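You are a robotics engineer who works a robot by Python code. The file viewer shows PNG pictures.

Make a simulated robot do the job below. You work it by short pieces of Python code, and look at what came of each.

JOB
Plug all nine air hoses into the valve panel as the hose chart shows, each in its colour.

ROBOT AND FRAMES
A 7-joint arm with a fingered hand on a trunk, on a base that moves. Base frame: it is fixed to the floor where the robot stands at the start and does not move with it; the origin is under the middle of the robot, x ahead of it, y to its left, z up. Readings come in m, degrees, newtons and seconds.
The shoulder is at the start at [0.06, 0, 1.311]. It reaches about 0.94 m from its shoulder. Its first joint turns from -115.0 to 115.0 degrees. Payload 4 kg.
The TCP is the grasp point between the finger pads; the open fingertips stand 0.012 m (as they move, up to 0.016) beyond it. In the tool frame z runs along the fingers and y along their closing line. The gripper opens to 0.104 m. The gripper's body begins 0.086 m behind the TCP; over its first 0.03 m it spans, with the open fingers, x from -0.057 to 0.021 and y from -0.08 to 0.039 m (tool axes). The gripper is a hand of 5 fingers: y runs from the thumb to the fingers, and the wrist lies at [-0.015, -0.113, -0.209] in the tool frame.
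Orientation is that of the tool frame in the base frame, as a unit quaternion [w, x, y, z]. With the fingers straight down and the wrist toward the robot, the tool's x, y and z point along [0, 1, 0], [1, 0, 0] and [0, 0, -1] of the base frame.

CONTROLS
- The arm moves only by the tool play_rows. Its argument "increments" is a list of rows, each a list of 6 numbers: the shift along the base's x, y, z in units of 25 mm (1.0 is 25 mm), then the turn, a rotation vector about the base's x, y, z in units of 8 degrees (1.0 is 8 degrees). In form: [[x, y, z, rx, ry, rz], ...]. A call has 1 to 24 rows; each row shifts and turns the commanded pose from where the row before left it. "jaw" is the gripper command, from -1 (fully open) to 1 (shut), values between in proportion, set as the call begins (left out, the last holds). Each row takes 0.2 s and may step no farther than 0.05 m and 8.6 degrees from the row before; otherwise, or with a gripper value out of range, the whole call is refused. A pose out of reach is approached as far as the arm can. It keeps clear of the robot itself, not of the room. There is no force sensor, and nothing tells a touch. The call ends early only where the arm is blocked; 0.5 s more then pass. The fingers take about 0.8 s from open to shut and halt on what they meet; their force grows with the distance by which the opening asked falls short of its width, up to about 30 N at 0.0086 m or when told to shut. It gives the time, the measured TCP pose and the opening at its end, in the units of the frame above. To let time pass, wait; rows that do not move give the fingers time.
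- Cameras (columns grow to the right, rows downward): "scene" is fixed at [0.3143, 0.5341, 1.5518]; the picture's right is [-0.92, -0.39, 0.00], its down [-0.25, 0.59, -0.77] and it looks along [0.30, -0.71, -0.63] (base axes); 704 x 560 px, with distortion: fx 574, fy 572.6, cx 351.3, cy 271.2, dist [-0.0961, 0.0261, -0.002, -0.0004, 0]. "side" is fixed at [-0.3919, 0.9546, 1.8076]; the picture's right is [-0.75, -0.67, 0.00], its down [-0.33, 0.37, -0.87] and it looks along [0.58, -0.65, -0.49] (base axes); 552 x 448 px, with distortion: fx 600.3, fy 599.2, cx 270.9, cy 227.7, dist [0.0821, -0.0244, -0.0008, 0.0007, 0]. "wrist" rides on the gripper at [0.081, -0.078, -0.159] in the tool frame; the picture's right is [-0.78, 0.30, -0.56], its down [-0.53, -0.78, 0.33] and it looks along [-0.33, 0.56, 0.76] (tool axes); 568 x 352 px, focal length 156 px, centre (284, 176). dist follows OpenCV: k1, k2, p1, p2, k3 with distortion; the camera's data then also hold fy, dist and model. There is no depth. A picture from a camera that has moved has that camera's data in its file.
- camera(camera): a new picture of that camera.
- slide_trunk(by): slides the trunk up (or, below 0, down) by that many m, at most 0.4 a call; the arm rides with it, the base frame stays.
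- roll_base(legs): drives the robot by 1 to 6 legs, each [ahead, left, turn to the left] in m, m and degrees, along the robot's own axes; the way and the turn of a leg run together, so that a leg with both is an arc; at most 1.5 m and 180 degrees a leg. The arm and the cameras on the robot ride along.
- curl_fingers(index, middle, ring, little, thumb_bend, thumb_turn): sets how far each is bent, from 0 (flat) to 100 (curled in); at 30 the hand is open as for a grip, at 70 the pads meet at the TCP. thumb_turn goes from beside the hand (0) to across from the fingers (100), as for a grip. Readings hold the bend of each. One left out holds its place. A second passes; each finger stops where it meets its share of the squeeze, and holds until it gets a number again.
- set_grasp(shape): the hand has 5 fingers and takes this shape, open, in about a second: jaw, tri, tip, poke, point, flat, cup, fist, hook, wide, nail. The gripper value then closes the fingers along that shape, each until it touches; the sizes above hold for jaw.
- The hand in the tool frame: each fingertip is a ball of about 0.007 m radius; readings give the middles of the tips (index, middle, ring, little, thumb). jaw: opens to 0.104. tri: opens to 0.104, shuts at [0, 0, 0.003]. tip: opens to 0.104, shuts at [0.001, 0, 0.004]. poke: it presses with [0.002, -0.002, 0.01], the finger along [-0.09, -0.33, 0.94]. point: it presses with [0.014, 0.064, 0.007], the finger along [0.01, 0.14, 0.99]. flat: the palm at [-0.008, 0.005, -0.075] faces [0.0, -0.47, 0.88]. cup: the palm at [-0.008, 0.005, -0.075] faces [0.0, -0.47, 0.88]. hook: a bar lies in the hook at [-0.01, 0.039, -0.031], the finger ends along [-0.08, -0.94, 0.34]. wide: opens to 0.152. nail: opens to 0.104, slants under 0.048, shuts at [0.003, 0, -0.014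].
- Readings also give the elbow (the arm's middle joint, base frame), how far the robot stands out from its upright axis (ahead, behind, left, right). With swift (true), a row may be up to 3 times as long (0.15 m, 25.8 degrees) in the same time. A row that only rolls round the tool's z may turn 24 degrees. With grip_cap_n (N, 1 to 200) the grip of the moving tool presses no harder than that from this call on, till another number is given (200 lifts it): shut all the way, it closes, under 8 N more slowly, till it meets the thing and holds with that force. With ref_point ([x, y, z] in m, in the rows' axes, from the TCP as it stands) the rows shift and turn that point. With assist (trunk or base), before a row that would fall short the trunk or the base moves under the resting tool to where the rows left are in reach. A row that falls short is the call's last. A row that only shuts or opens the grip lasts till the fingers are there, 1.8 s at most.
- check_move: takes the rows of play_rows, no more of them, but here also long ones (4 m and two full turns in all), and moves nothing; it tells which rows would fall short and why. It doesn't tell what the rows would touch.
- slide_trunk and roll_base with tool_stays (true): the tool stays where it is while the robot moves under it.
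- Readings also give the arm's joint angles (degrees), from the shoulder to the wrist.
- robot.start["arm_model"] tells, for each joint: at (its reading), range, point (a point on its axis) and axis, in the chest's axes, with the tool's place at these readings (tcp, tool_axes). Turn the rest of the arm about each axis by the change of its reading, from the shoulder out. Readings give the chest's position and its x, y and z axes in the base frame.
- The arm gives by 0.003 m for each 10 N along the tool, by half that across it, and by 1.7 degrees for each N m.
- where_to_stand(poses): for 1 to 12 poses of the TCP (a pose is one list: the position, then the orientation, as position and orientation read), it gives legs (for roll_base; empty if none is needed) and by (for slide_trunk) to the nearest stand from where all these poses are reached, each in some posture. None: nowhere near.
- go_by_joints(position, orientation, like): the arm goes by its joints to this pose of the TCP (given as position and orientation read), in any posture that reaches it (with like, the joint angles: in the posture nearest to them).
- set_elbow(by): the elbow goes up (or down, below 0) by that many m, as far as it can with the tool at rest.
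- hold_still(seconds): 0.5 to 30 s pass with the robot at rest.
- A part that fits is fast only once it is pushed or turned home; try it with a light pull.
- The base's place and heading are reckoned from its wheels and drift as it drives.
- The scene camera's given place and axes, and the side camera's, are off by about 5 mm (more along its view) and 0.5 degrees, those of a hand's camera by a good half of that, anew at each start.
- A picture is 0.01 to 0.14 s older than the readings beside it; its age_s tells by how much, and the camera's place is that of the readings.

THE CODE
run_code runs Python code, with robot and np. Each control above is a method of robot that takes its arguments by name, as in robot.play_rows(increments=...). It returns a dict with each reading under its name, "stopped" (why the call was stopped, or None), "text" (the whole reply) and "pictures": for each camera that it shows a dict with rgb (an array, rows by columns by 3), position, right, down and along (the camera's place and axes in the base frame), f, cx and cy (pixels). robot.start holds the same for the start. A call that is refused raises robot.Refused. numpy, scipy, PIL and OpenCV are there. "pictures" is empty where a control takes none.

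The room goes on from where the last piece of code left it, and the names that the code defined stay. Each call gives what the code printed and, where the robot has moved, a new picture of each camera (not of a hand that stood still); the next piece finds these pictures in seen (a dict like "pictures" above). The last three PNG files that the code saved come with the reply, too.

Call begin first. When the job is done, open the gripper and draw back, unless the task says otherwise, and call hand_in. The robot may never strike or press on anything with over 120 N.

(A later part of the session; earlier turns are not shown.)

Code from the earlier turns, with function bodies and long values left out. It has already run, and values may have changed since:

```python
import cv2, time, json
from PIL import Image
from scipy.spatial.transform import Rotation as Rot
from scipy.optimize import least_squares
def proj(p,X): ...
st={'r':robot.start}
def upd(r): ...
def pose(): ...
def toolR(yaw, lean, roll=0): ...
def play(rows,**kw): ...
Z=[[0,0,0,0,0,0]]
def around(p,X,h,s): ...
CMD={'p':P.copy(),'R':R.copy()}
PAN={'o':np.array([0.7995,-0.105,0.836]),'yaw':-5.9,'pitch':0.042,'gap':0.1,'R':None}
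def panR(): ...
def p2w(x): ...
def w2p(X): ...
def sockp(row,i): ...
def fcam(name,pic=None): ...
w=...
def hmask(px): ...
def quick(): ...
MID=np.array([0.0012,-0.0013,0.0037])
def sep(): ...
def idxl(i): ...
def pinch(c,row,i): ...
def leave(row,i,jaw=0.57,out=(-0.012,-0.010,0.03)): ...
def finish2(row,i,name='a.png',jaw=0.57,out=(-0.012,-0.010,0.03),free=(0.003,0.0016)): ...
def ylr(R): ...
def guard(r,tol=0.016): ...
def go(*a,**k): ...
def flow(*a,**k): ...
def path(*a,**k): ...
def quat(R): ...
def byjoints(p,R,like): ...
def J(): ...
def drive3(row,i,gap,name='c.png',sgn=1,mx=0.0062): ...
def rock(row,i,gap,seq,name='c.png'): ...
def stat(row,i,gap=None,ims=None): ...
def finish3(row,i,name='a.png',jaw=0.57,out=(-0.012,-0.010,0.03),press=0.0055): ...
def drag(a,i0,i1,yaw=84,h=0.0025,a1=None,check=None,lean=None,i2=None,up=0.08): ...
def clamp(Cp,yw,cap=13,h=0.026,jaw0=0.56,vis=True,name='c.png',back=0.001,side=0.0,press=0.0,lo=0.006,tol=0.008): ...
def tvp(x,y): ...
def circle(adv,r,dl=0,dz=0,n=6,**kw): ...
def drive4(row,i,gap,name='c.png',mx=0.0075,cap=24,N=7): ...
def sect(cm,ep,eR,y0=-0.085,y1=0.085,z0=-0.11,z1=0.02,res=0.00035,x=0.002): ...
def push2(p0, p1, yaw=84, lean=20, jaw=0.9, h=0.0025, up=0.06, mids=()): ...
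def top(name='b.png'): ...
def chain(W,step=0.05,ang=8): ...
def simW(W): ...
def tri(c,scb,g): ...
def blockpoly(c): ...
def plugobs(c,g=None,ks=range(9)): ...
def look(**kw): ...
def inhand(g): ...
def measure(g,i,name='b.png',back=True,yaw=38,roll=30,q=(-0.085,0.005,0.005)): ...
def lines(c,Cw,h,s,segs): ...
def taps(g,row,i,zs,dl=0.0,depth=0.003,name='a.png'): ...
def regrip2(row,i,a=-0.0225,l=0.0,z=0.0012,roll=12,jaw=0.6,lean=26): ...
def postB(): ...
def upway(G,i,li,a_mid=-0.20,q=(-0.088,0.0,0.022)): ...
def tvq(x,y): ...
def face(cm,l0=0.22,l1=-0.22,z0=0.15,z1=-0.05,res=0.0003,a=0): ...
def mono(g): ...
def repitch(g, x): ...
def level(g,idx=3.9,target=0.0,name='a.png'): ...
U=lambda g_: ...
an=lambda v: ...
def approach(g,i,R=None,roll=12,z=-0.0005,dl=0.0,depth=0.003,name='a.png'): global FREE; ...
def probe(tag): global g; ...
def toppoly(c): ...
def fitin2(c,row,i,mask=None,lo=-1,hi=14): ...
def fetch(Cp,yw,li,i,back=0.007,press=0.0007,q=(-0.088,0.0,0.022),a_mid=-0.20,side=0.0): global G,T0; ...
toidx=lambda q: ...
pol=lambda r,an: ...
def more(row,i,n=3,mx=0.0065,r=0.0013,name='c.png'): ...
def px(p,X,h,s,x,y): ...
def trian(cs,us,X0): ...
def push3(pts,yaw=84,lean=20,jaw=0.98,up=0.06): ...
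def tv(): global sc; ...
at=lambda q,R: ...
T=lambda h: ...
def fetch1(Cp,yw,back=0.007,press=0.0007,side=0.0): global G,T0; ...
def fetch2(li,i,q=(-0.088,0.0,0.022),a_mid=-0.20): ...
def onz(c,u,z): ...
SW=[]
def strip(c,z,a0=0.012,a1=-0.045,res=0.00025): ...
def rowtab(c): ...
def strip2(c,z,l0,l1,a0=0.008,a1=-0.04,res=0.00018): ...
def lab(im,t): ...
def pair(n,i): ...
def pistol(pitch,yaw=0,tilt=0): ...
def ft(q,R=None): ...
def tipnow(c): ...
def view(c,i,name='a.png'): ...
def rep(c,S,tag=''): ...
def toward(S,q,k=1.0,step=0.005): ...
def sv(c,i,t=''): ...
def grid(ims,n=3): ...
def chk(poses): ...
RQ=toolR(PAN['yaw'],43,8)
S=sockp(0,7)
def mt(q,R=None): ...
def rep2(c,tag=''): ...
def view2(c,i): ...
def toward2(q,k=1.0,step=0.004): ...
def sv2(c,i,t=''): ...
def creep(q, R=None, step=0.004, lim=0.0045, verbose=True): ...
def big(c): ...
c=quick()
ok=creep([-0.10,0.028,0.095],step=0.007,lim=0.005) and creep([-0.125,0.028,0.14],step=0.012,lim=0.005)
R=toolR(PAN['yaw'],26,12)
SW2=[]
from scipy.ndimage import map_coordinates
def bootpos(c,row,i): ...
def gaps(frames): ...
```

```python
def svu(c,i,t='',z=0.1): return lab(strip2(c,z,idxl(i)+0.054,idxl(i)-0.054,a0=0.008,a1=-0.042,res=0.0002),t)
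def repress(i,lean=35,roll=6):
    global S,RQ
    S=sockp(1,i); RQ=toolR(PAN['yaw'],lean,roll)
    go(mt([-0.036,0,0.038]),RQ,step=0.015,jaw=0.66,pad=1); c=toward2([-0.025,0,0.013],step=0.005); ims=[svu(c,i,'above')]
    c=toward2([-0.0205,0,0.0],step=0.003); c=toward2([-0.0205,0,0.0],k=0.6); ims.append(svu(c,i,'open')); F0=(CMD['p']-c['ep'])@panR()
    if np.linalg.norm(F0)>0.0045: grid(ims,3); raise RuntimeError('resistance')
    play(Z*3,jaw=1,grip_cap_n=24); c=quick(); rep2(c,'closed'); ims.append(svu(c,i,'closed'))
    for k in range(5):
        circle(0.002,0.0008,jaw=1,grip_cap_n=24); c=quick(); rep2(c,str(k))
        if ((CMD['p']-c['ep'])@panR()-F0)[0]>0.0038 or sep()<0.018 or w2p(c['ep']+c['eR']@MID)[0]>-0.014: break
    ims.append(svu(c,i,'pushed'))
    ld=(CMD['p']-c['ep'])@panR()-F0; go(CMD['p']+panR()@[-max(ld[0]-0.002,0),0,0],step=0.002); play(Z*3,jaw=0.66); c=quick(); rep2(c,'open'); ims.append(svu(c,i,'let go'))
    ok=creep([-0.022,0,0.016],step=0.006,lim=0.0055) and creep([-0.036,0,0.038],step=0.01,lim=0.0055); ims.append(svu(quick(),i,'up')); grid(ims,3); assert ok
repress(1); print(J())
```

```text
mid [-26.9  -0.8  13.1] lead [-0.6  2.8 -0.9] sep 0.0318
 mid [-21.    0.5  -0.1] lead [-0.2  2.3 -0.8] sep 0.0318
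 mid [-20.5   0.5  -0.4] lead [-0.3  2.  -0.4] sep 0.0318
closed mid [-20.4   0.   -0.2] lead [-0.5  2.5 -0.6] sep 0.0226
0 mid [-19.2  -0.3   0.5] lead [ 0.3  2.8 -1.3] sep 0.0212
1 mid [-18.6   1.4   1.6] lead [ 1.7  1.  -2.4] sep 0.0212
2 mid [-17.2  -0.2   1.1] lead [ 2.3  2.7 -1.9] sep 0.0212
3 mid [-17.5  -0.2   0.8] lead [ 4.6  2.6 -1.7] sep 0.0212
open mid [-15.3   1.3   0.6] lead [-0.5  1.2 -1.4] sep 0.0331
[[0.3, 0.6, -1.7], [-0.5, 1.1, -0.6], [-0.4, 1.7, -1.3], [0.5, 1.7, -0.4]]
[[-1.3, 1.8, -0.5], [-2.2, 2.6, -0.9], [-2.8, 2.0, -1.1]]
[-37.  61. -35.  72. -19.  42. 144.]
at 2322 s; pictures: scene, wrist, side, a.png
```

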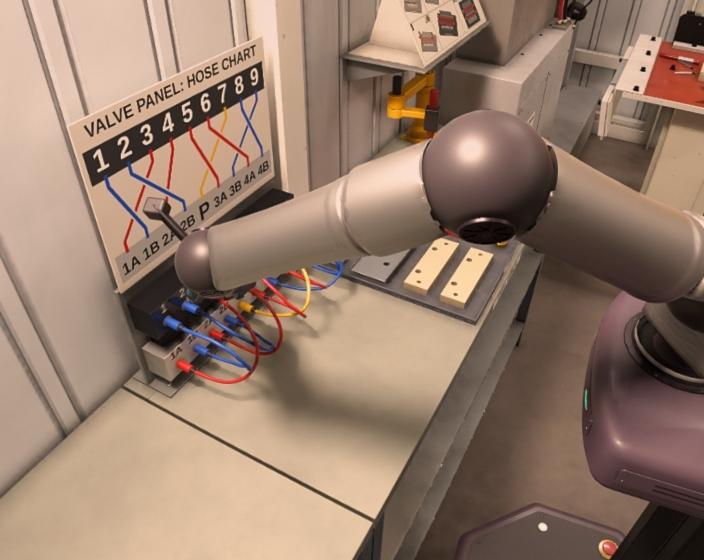

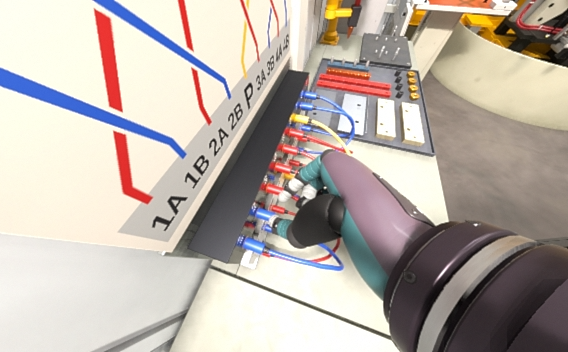

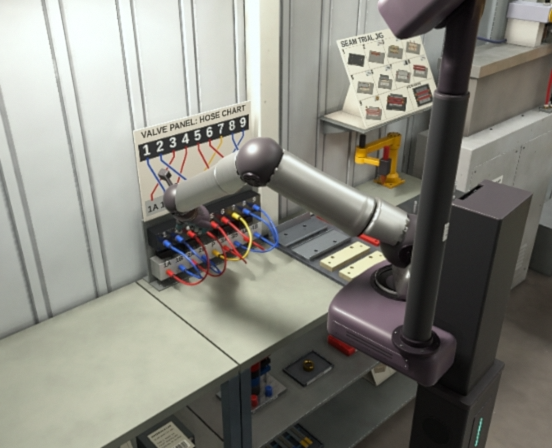

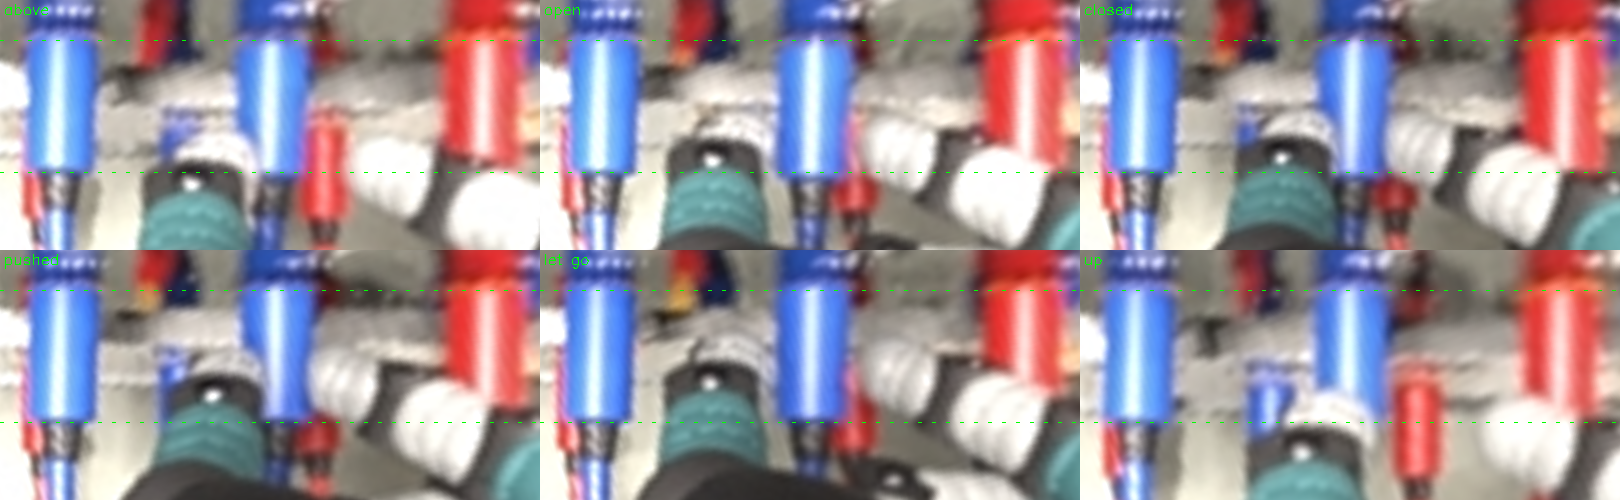

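```python
sheets=[]
for i in (2,5,7):
    print('socket',i+1); repress(i); sheets.append(np.array(Image.open('a.png'))[:,:,:3])
h=sheets[0].shape[0]//2; w=sheets[0].shape[1]//3
Image.fromarray(np.vstack([np.hstack([s[:h,w:2*w],s[h:,:w],s[h:,w:2*w]]) for s in sheets])).save('a.png')
```

```text
socket 3
 mid [-26.7  -1.6  13.9] lead [-0.7  2.4 -2.7] sep 0.0331
 mid [-20.2   1.1  -3. ] lead [-0.9  1.3  0.3] sep 0.0331
 mid [-19.4  -0.4  -0.4] lead [-2.   2.2 -0.5] sep 0.0331
closed mid [-19.4  -0.3  -0.3] lead [-2.   2.1 -0.5] sep 0.0218
0 mid [-19.2  -1.1  -0.7] lead [-0.2  2.8 -0.2] sep 0.0203
1 mid [-19.2  -1.3  -0.7] lead [ 1.9  3.  -0.2] sep 0.0203
open mid [-17.8  -1.2  -0.1] lead [-1.4  2.9 -0.8] sep 0.0332
[[-1.6, 2.1, -1.4], [-2.0, 2.5, -1.3], [-2.2, 3.4, -1.7]]
[[0.2, 5.0, -1.2], [-0.5, 3.2, 0.4], [-1.3, 3.3, -0.0]]
socket 6
 mid [-24.6  -2.4  13.2] lead [-2.3  3.3 -0.6] sep 0.0332
 mid [-19.9  -1.    0.1] lead [-2.9  4.4 -0.7] sep 0.0332
 mid [-21.7  -0.4  -0.1] lead [-1.5  4.4 -0.6] sep 0.0332
Traceback (most recent call last):
  File "code278", line 3, in <module>
    print('socket',i+1); repress(i); sheets.append(np.array(Image.open('a.png'))[:,:,:3])
                         ~~~~~~~^^^
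  File "code277", line 7, in repress
    if np.linalg.norm(F0)>0.0045: grid(ims,3); raise RuntimeError('resistance')
                                               ^^^^^^^^^^^^^^^^^^^^^^^^^^^^^^^^
RuntimeError: resistance
at 2346 s; pictures: scene, wrist, side, a.png
```

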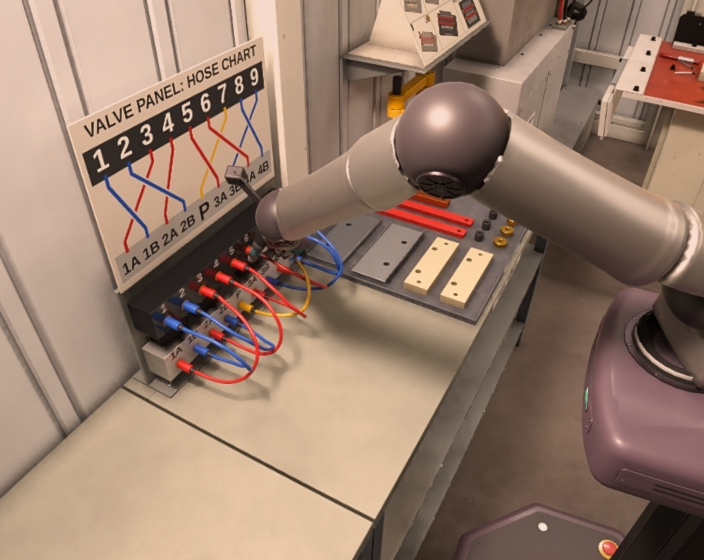

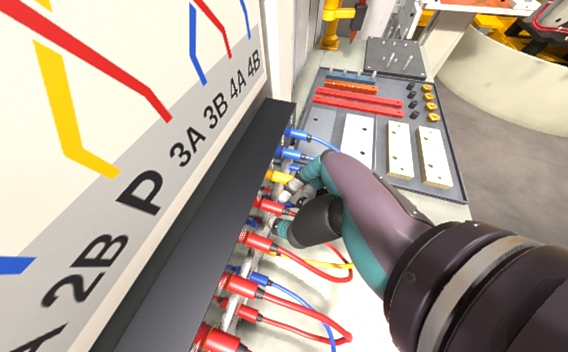

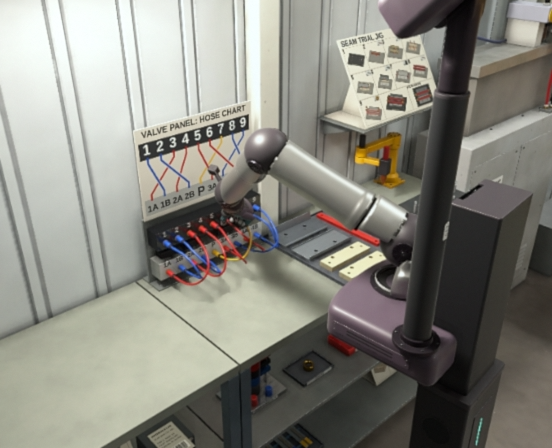

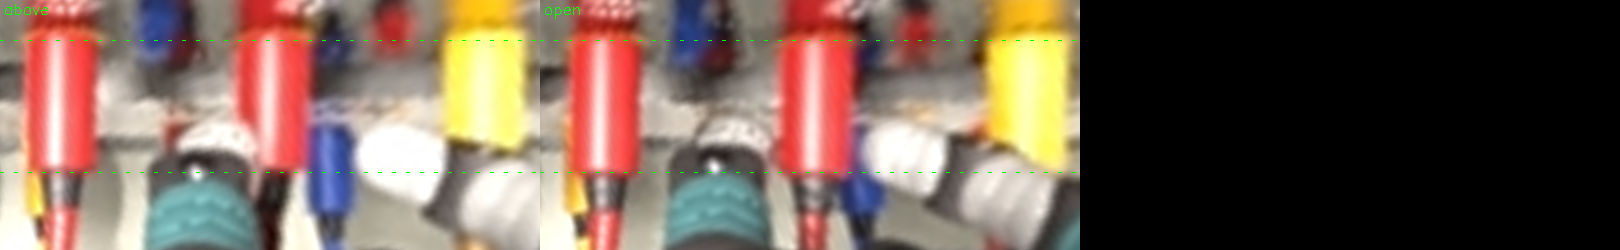

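```python
OFF=np.zeros(3)
def creep(q,R=None,step=0.004,lim=0.0045,verbose=True):
    R0=CMD['R']; R=R0 if R is None else R; m0=CMD['p']+R0@MID; m1=p2w(S+np.array(q)+OFF); rv=Rot.from_matrix(R@R0.T).as_rotvec()
    n=max(1,int(np.ceil(max(np.linalg.norm(m1-m0)/step,np.degrees(np.linalg.norm(rv))/2.5)))); prev=(CMD['p'].copy(),R0); out=[]
    for k in range(1,n+1):
        Rk=Rot.from_rotvec(rv*k/n).as_matrix()@R0; go(m0+(m1-m0)*k/n-Rk@MID,Rk,pad=1); ld=(CMD['p']-pose()[0])@panR()-OFF; out.append(np.round(ld*1000,1).tolist())
        if np.linalg.norm(ld)>lim:
            go(prev[0],prev[1],pad=1); print('DRAG at step',k,'of',n,out); return False
        prev=(CMD['p'].copy(),Rk)
    if verbose: print(out)
    return True
def pinchpress(i,z):
    c=quick(); F0=(CMD['p']-c['ep'])@panR(); ims=[svu(c,i,'open',z)]
    play(Z*3,jaw=1,grip_cap_n=24); c=quick(); rep2(c,'closed')
    for k in range(5):
        circle(0.002,0.0008,jaw=1,grip_cap_n=24); c=quick(); rep2(c,str(k))
        if ((CMD['p']-c['ep'])@panR()-F0)[0]>0.004 or sep()<0.018 or w2p(c['ep']+c['eR']@MID)[0]>-0.014: break
    ims.append(svu(c,i,'pushed',z))
    ld=(CMD['p']-c['ep'])@panR()-F0; go(CMD['p']+panR()@[-max(ld[0]-0.002,0),0,0],step=0.002); play(Z*3,jaw=0.66); c=quick(); rep2(c,'open'); ims.append(svu(c,i,'let go',z)); return ims
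OFF=np.array([-0.0015,0.0038,-0.0006])
ims=pinchpress(5,0.1); assert creep([-0.022,0,0.016],step=0.006) and creep([-0.036,0,0.038],step=0.01)
S=sockp(1,7); go(mt(np.array([-0.036,0,0.038])+OFF),RQ,step=0.015,pad=1); c=toward2([-0.025,0,0.013],step=0.005); OFF=(CMD['p']-c['ep'])@panR()
c=toward2([-0.0205,0,0.0],step=0.003); c=toward2([-0.0205,0,0.0],k=0.6); assert np.linalg.norm((CMD['p']-c['ep'])@panR()-OFF)<0.004
ims+=pinchpress(7,0.1); grid(ims,3); assert creep([-0.022,0,0.016],step=0.006) and creep([-0.036,0,0.038],step=0.01)
```

```text
closed mid [-21.4  -0.2  -0.2] lead [-1.8  4.1 -0.4] sep 0.022
0 mid [-21.3   1.2   0.5] lead [ 0.1  2.8 -1.2] sep 0.0226
1 mid [-19.8   1.    0.6] lead [ 0.6  2.9 -1.3] sep 0.023
2 mid [-19.2   0.9  -0.4] lead [ 2.   3.1 -0.2] sep 0.0215
3 mid [-18.4   1.1   1.3] lead [ 3.2  2.8 -1.9] sep 0.0215
open mid [-15.8   0.6   1.8] lead [-2.   3.4 -2.4] sep 0.0334
[[0.8, -0.4, -0.6], [-0.3, -0.5, 1.1], [-0.4, -2.1, 1.1]]
[[-0.4, -1.0, 0.9], [-1.6, -2.3, 1.3], [-0.8, -0.1, 0.6]]
 mid [-23.    2.2  13.6] lead [-2.8  0.5 -0.5] sep 0.0334
 mid [-20.9  -1.8   0.4] lead [-2.4  2.2 -0.9] sep 0.0334
 mid [-20.7  -1.8  -0. ] lead [-2.4  3.3 -0.7] sep 0.0334
closed mid [-20.5  -0.4   0.4] lead [-2.6  1.9 -1.2] sep 0.0223
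0 mid [-19.8  -1.2   0.7] lead [-1.3  2.7 -1.4] sep 0.0209
1 mid [-19.4  -2.2   0.3] lead [ 0.3  3.7 -1.1] sep 0.0209
2 mid [-18.3  -2.5   0.3] lead [ 1.2  4.  -1. ] sep 0.0208
3 mid [-18.6  -1.4   1.2] lead [ 3.5  2.9 -2. ] sep 0.0218
open mid [-16.6  -2.4   0.5] lead [-2.4  3.9 -1.2] sep 0.0308
[[1.3, 3.2, -0.5], [2.3, 2.4, -0.8], [0.5, 2.5, -0.5]]
[[1.2, 2.8, 0.0], [1.2, 1.3, -0.5], [0.0, 3.7, -1.0]]
at 2383 s; pictures: scene, wrist, side, a.png
```

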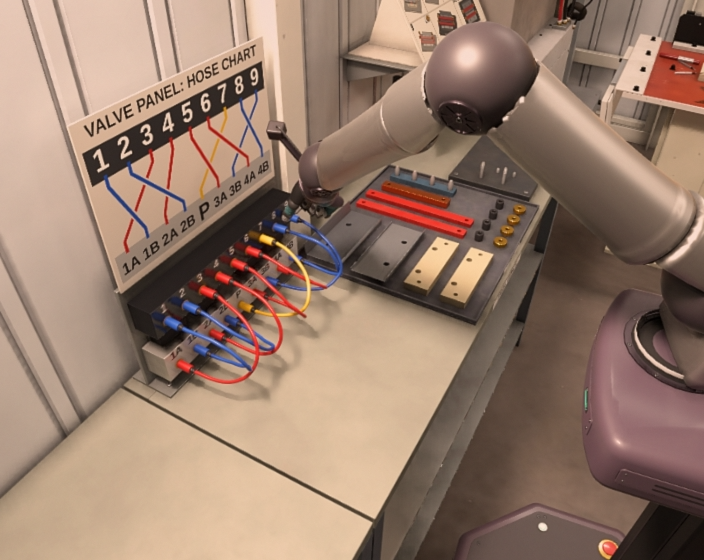

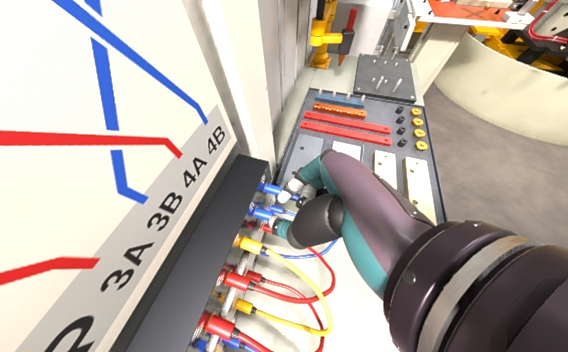

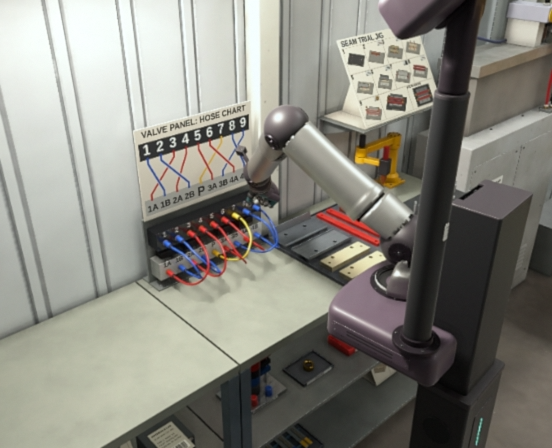

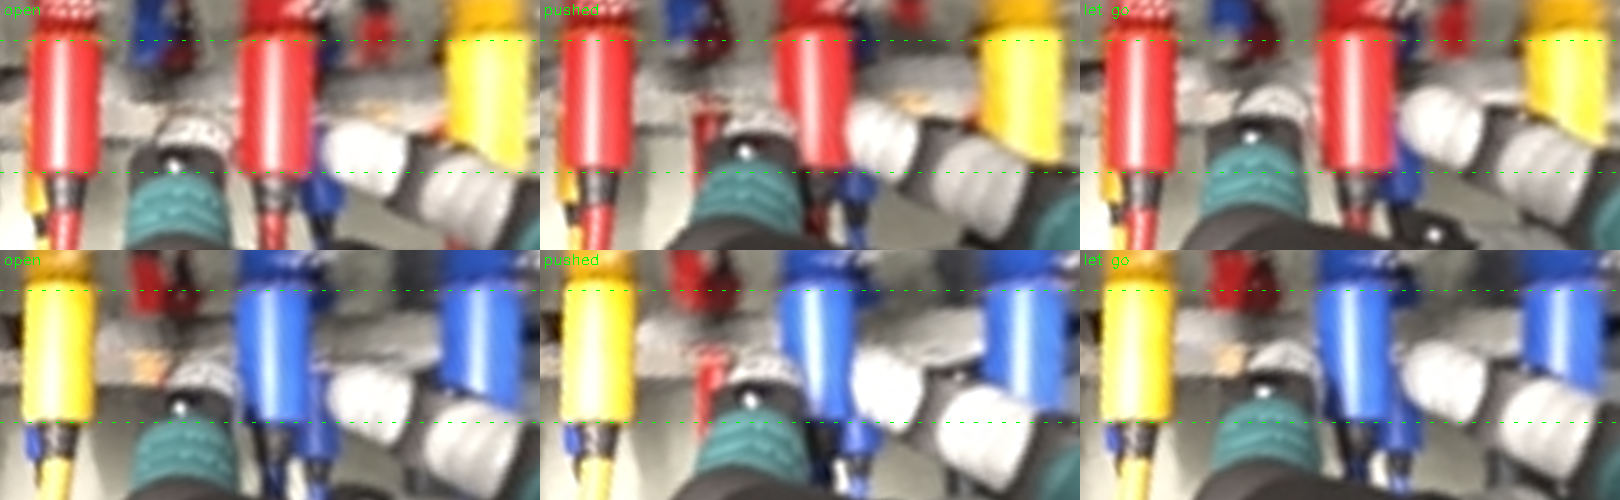

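```python
CMD['p'],CMD['R']=pose(); OFF=np.zeros(3)
def sweep(idx):
    R=toolR(PAN['yaw'],22,12); out=[]
    go(p2w([-0.06,w2p(CMD['p'])[1],0.15])-R@MID,R,step=0.02,jaw=0.8)
    for ii in idx:
        go(p2w([-0.050,idxl(ii),0.135])-R@MID,R,step=0.02,pad=1); out.append(quick())
    return out
SW3=sweep(np.arange(9.3,0.9,-0.22)); print(J(),w2p(SW3[-1]['position'])); gaps(SW3)
```

```text
[-26.  56. -20.  68. -20.  51. 133.] [-0.0378  0.1653  0.3239]
front edge 
  lower [1.86 1.39 1.48 0.83 1.27 0.51 0.9  0.96 1.56] 
  upper [0.65 0.74 1.31 1.3  1.39 1.17 1.43 1.35 1.42]  rms 0.1
centre 
  lower [1.76 1.46 1.64 1.39 1.69 1.19 1.54 1.4  1.82] 
  upper [1.   1.01 1.46 1.22 1.22 1.13 1.29 1.29 1.37]  rms 0.07
n [10, 9, 15, 17, 17, 22, 20, 20, 16] [11, 9, 11, 19, 21, 15, 12, 19, 15]
at 2415 s; pictures: scene, wrist, side
```

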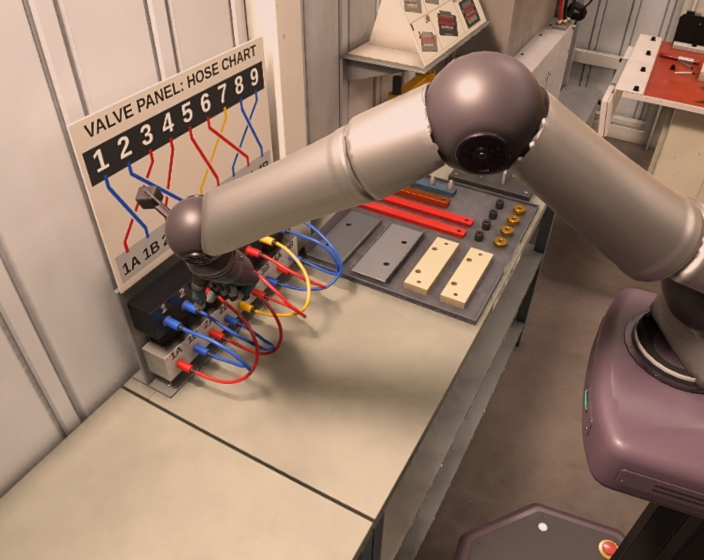

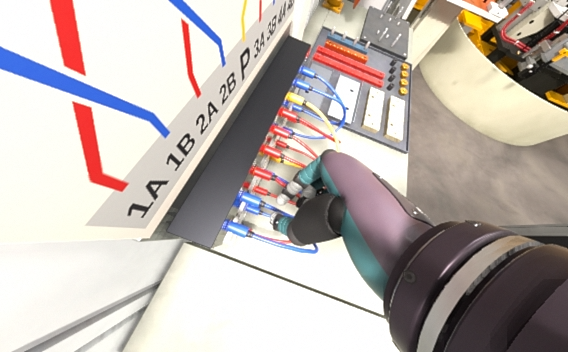

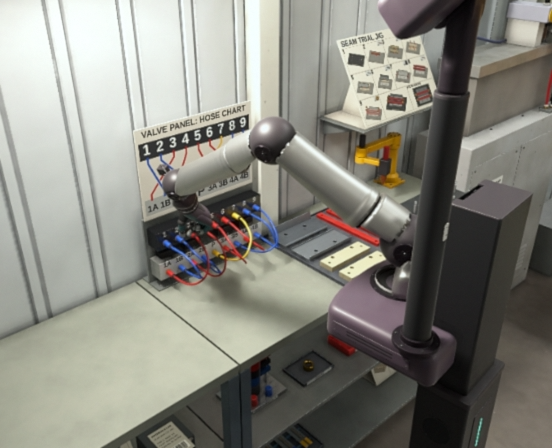

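```python
go(CMD['p']+panR()@[-0.06,-0.02,0.05],step=0.02); go(p2w([-0.22,0.0,0.22]),toolR(20,30)); go(p2w([-0.25,-0.04,0.22]),toolR(55,38),pad=1); c1=quick(); print(J())
go(p2w([-0.26,-0.08,0.24]),toolR(70,30)); byjoints(p2w([-0.26,-0.08,0.24]),toolR(84,35),[96,58,81,114,-27,28,3])
upd(robot.set_grasp(shape='jaw')); go(p2w([-0.29,-0.06,0.20]),toolR(84,35),jaw=-1,pad=4); upd(robot.hold_still(seconds=5)); c2=quick(); sc=fcam('scene')
X=p2w([-0.04,0,0.09])
Image.fromarray(cv2.resize(np.asarray(sc['rgb'])[30:400,60:370],None,fx=3.4,fy=3.4,interpolation=cv2.INTER_CUBIC)).save('a.png')
Image.fromarray(np.hstack([around(c1,X,100,4),around(c2,X,100,4)])).save('b.png'); print(st['r']['text'])
```

```text
[-35.  41. -72. 131. -62. -59. 114.]
joints [96.1, 56.9, 80.4, 113.8, -24.8, 27.5, 1.1]
t: 2435.2
position: [0.5119, -0.1349, 1.0376]
orientation: [-0.202, 0.71, 0.637, 0.223]
grip_width: 0.1036
shape: jaw
bend: [30.0, 30.0, 30.0, 33.0, 30.0, 97.0]
fingertips: [[0.0056, 0.058, 0.0024], [-0.0115, 0.059, 0.0036], [-0.0269, 0.0585, 0.0001], [-0.0421, 0.0542, -0.0176], [-0.0004, -0.0601, 0.0023]]
joint angles: [97.6, 57.5, 76.6, 121.7, -26.8, 19.8, 0.2]
elbow: [0.0827, -0.3327, 1.3558]
trunk travel left (down, up): [-0.751, 0.239]
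robot x, y, heading: [0.0603, -0.0426, 0.1]
stands out: [0.524, 0.276, 0.276, 0.37]
chest position: [0.0613, -0.0403, 1.1709]
chest axes: [[1.0, -0.0002, -0.0005], [0.0002, 1.0, 0.0006], [0.0005, -0.0006, 1.0]]
at 2435 s; pictures: scene, wrist, side, a.png, b.png
```

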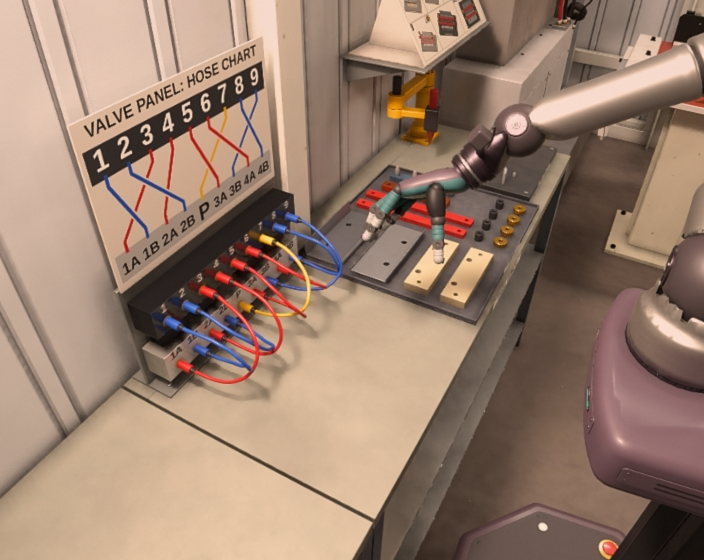

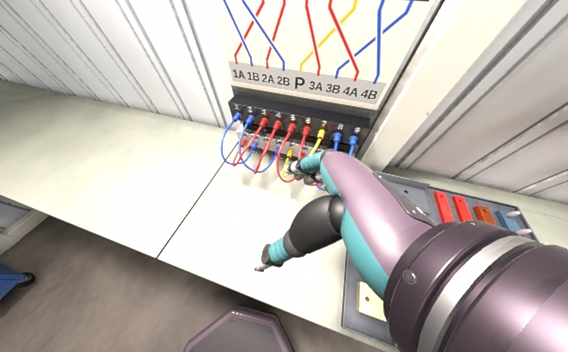

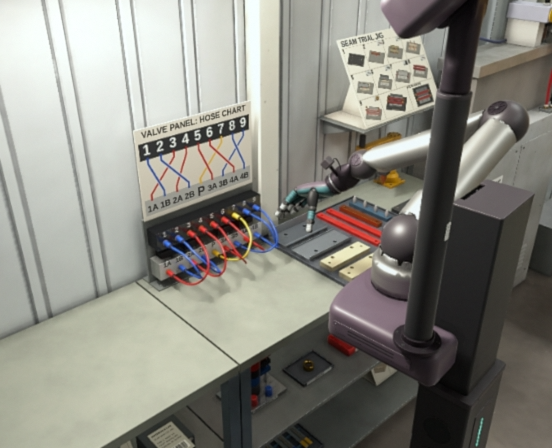

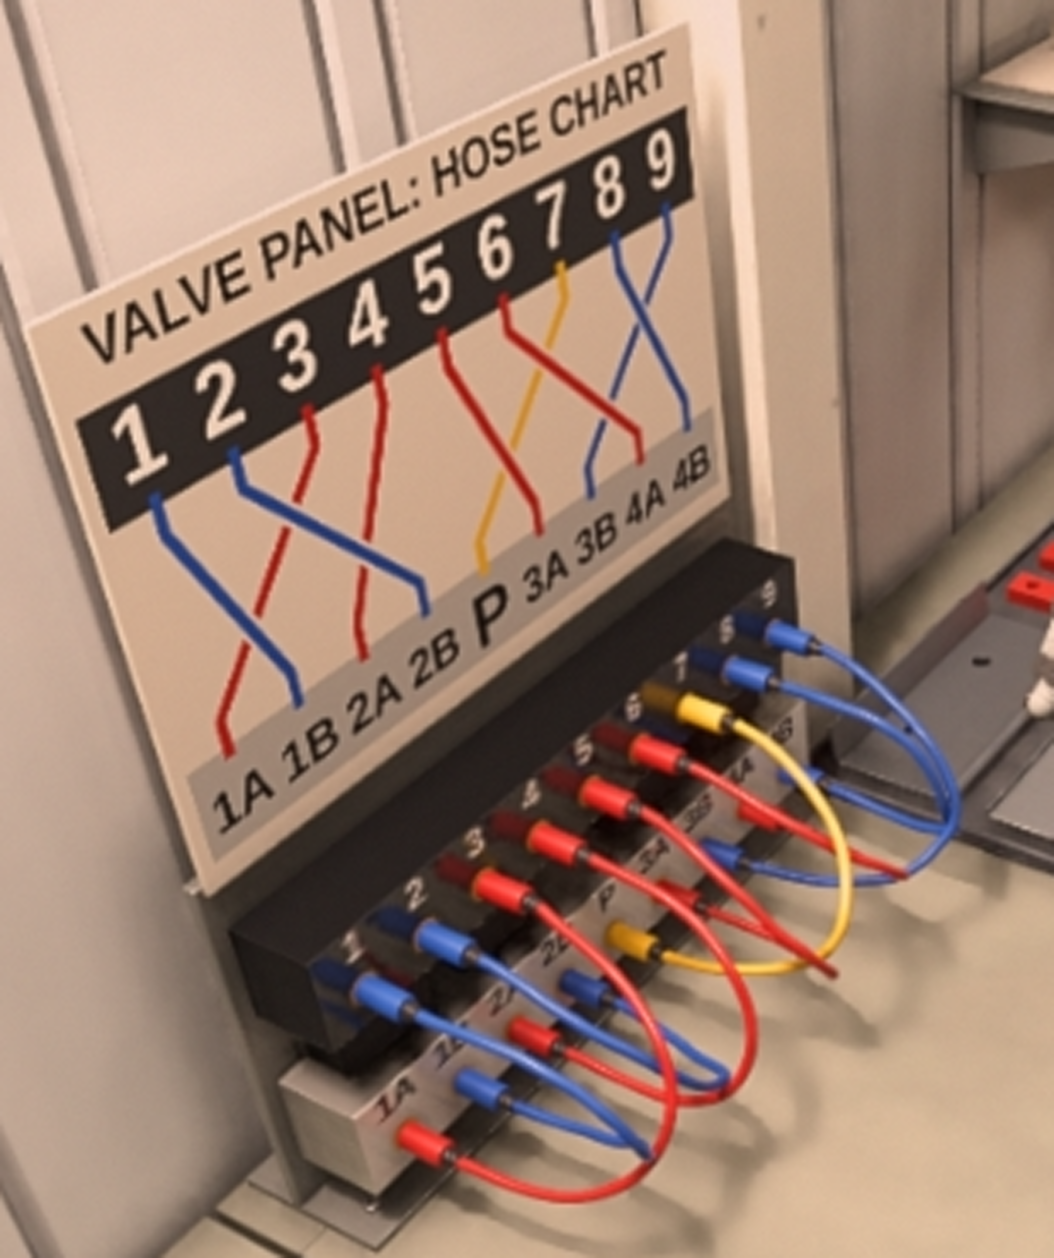

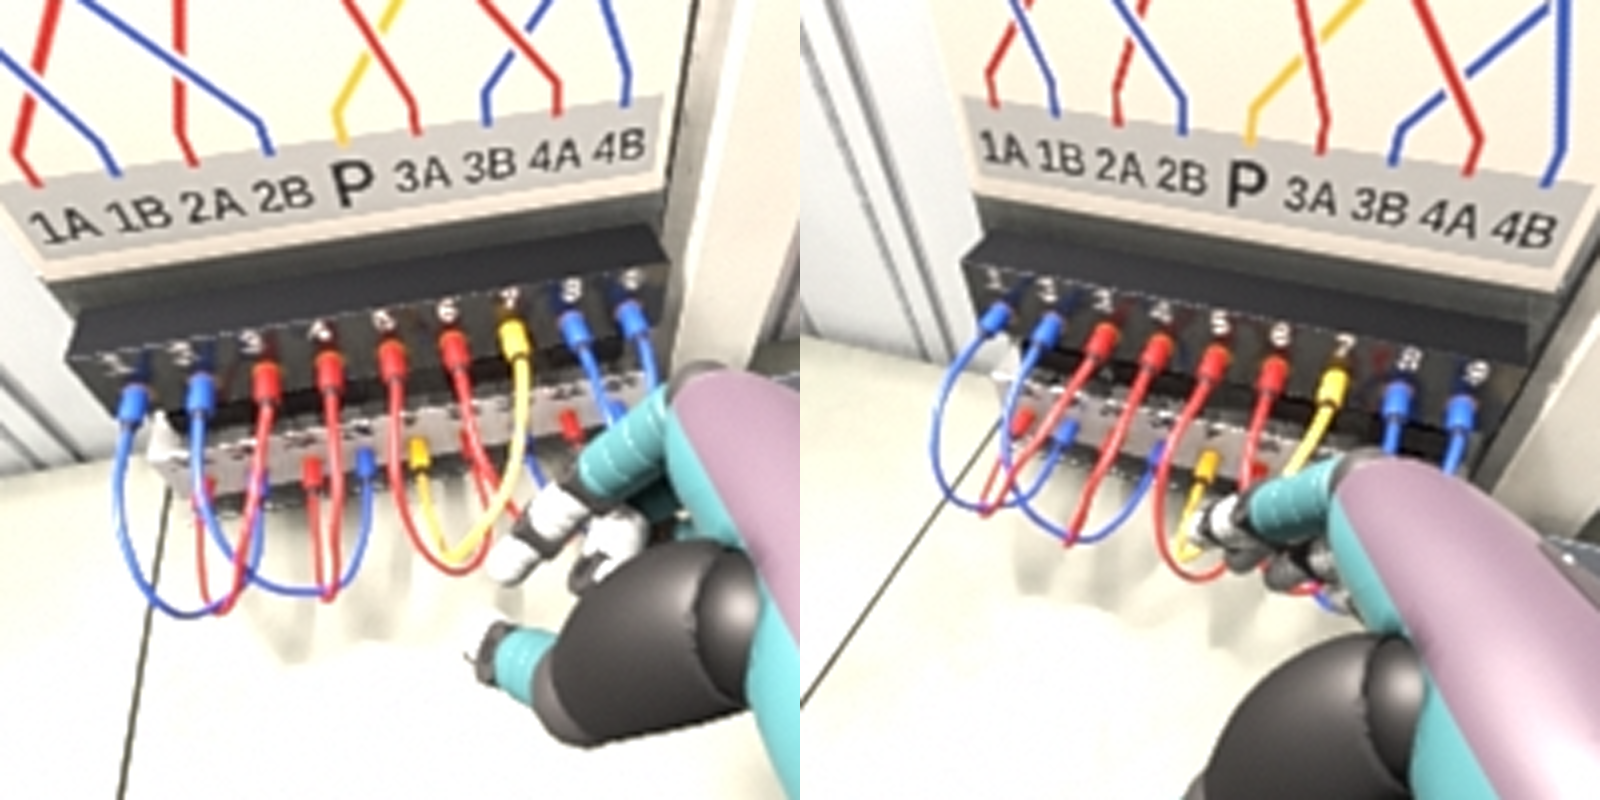

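```python
s0=np.asarray(robot.start['pictures']['scene']['rgb']); s1=np.asarray(sc['rgb'])
Image.fromarray(np.hstack([cv2.resize(s[20:420,100:600],None,fx=1.7,fy=1.7,interpolation=cv2.INTER_CUBIC) for s in (s0,s1)])).save('a.png')
```

```text
at 2435 s; pictures: a.png
```

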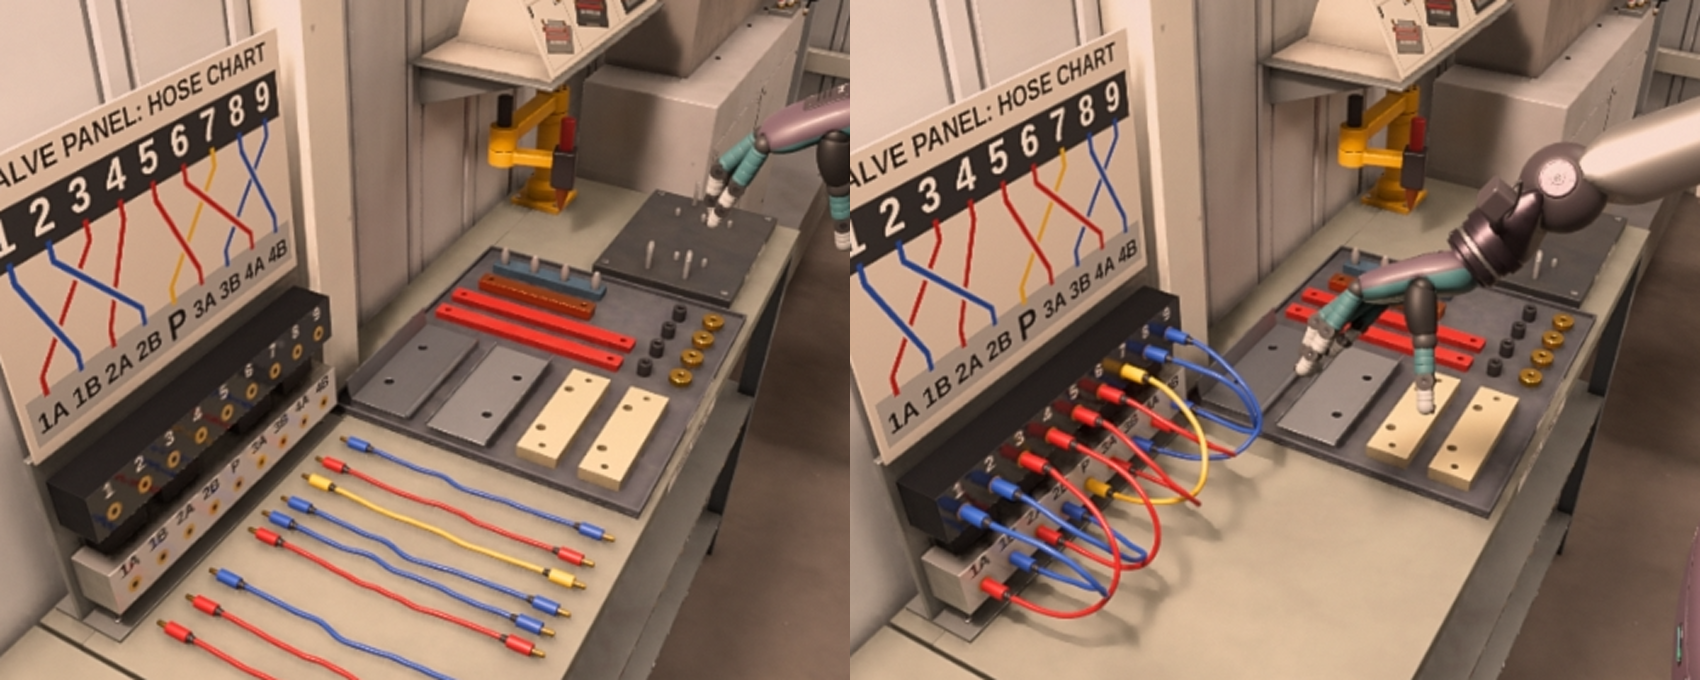

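Request:
hand_in()

```text
Handed in.
```

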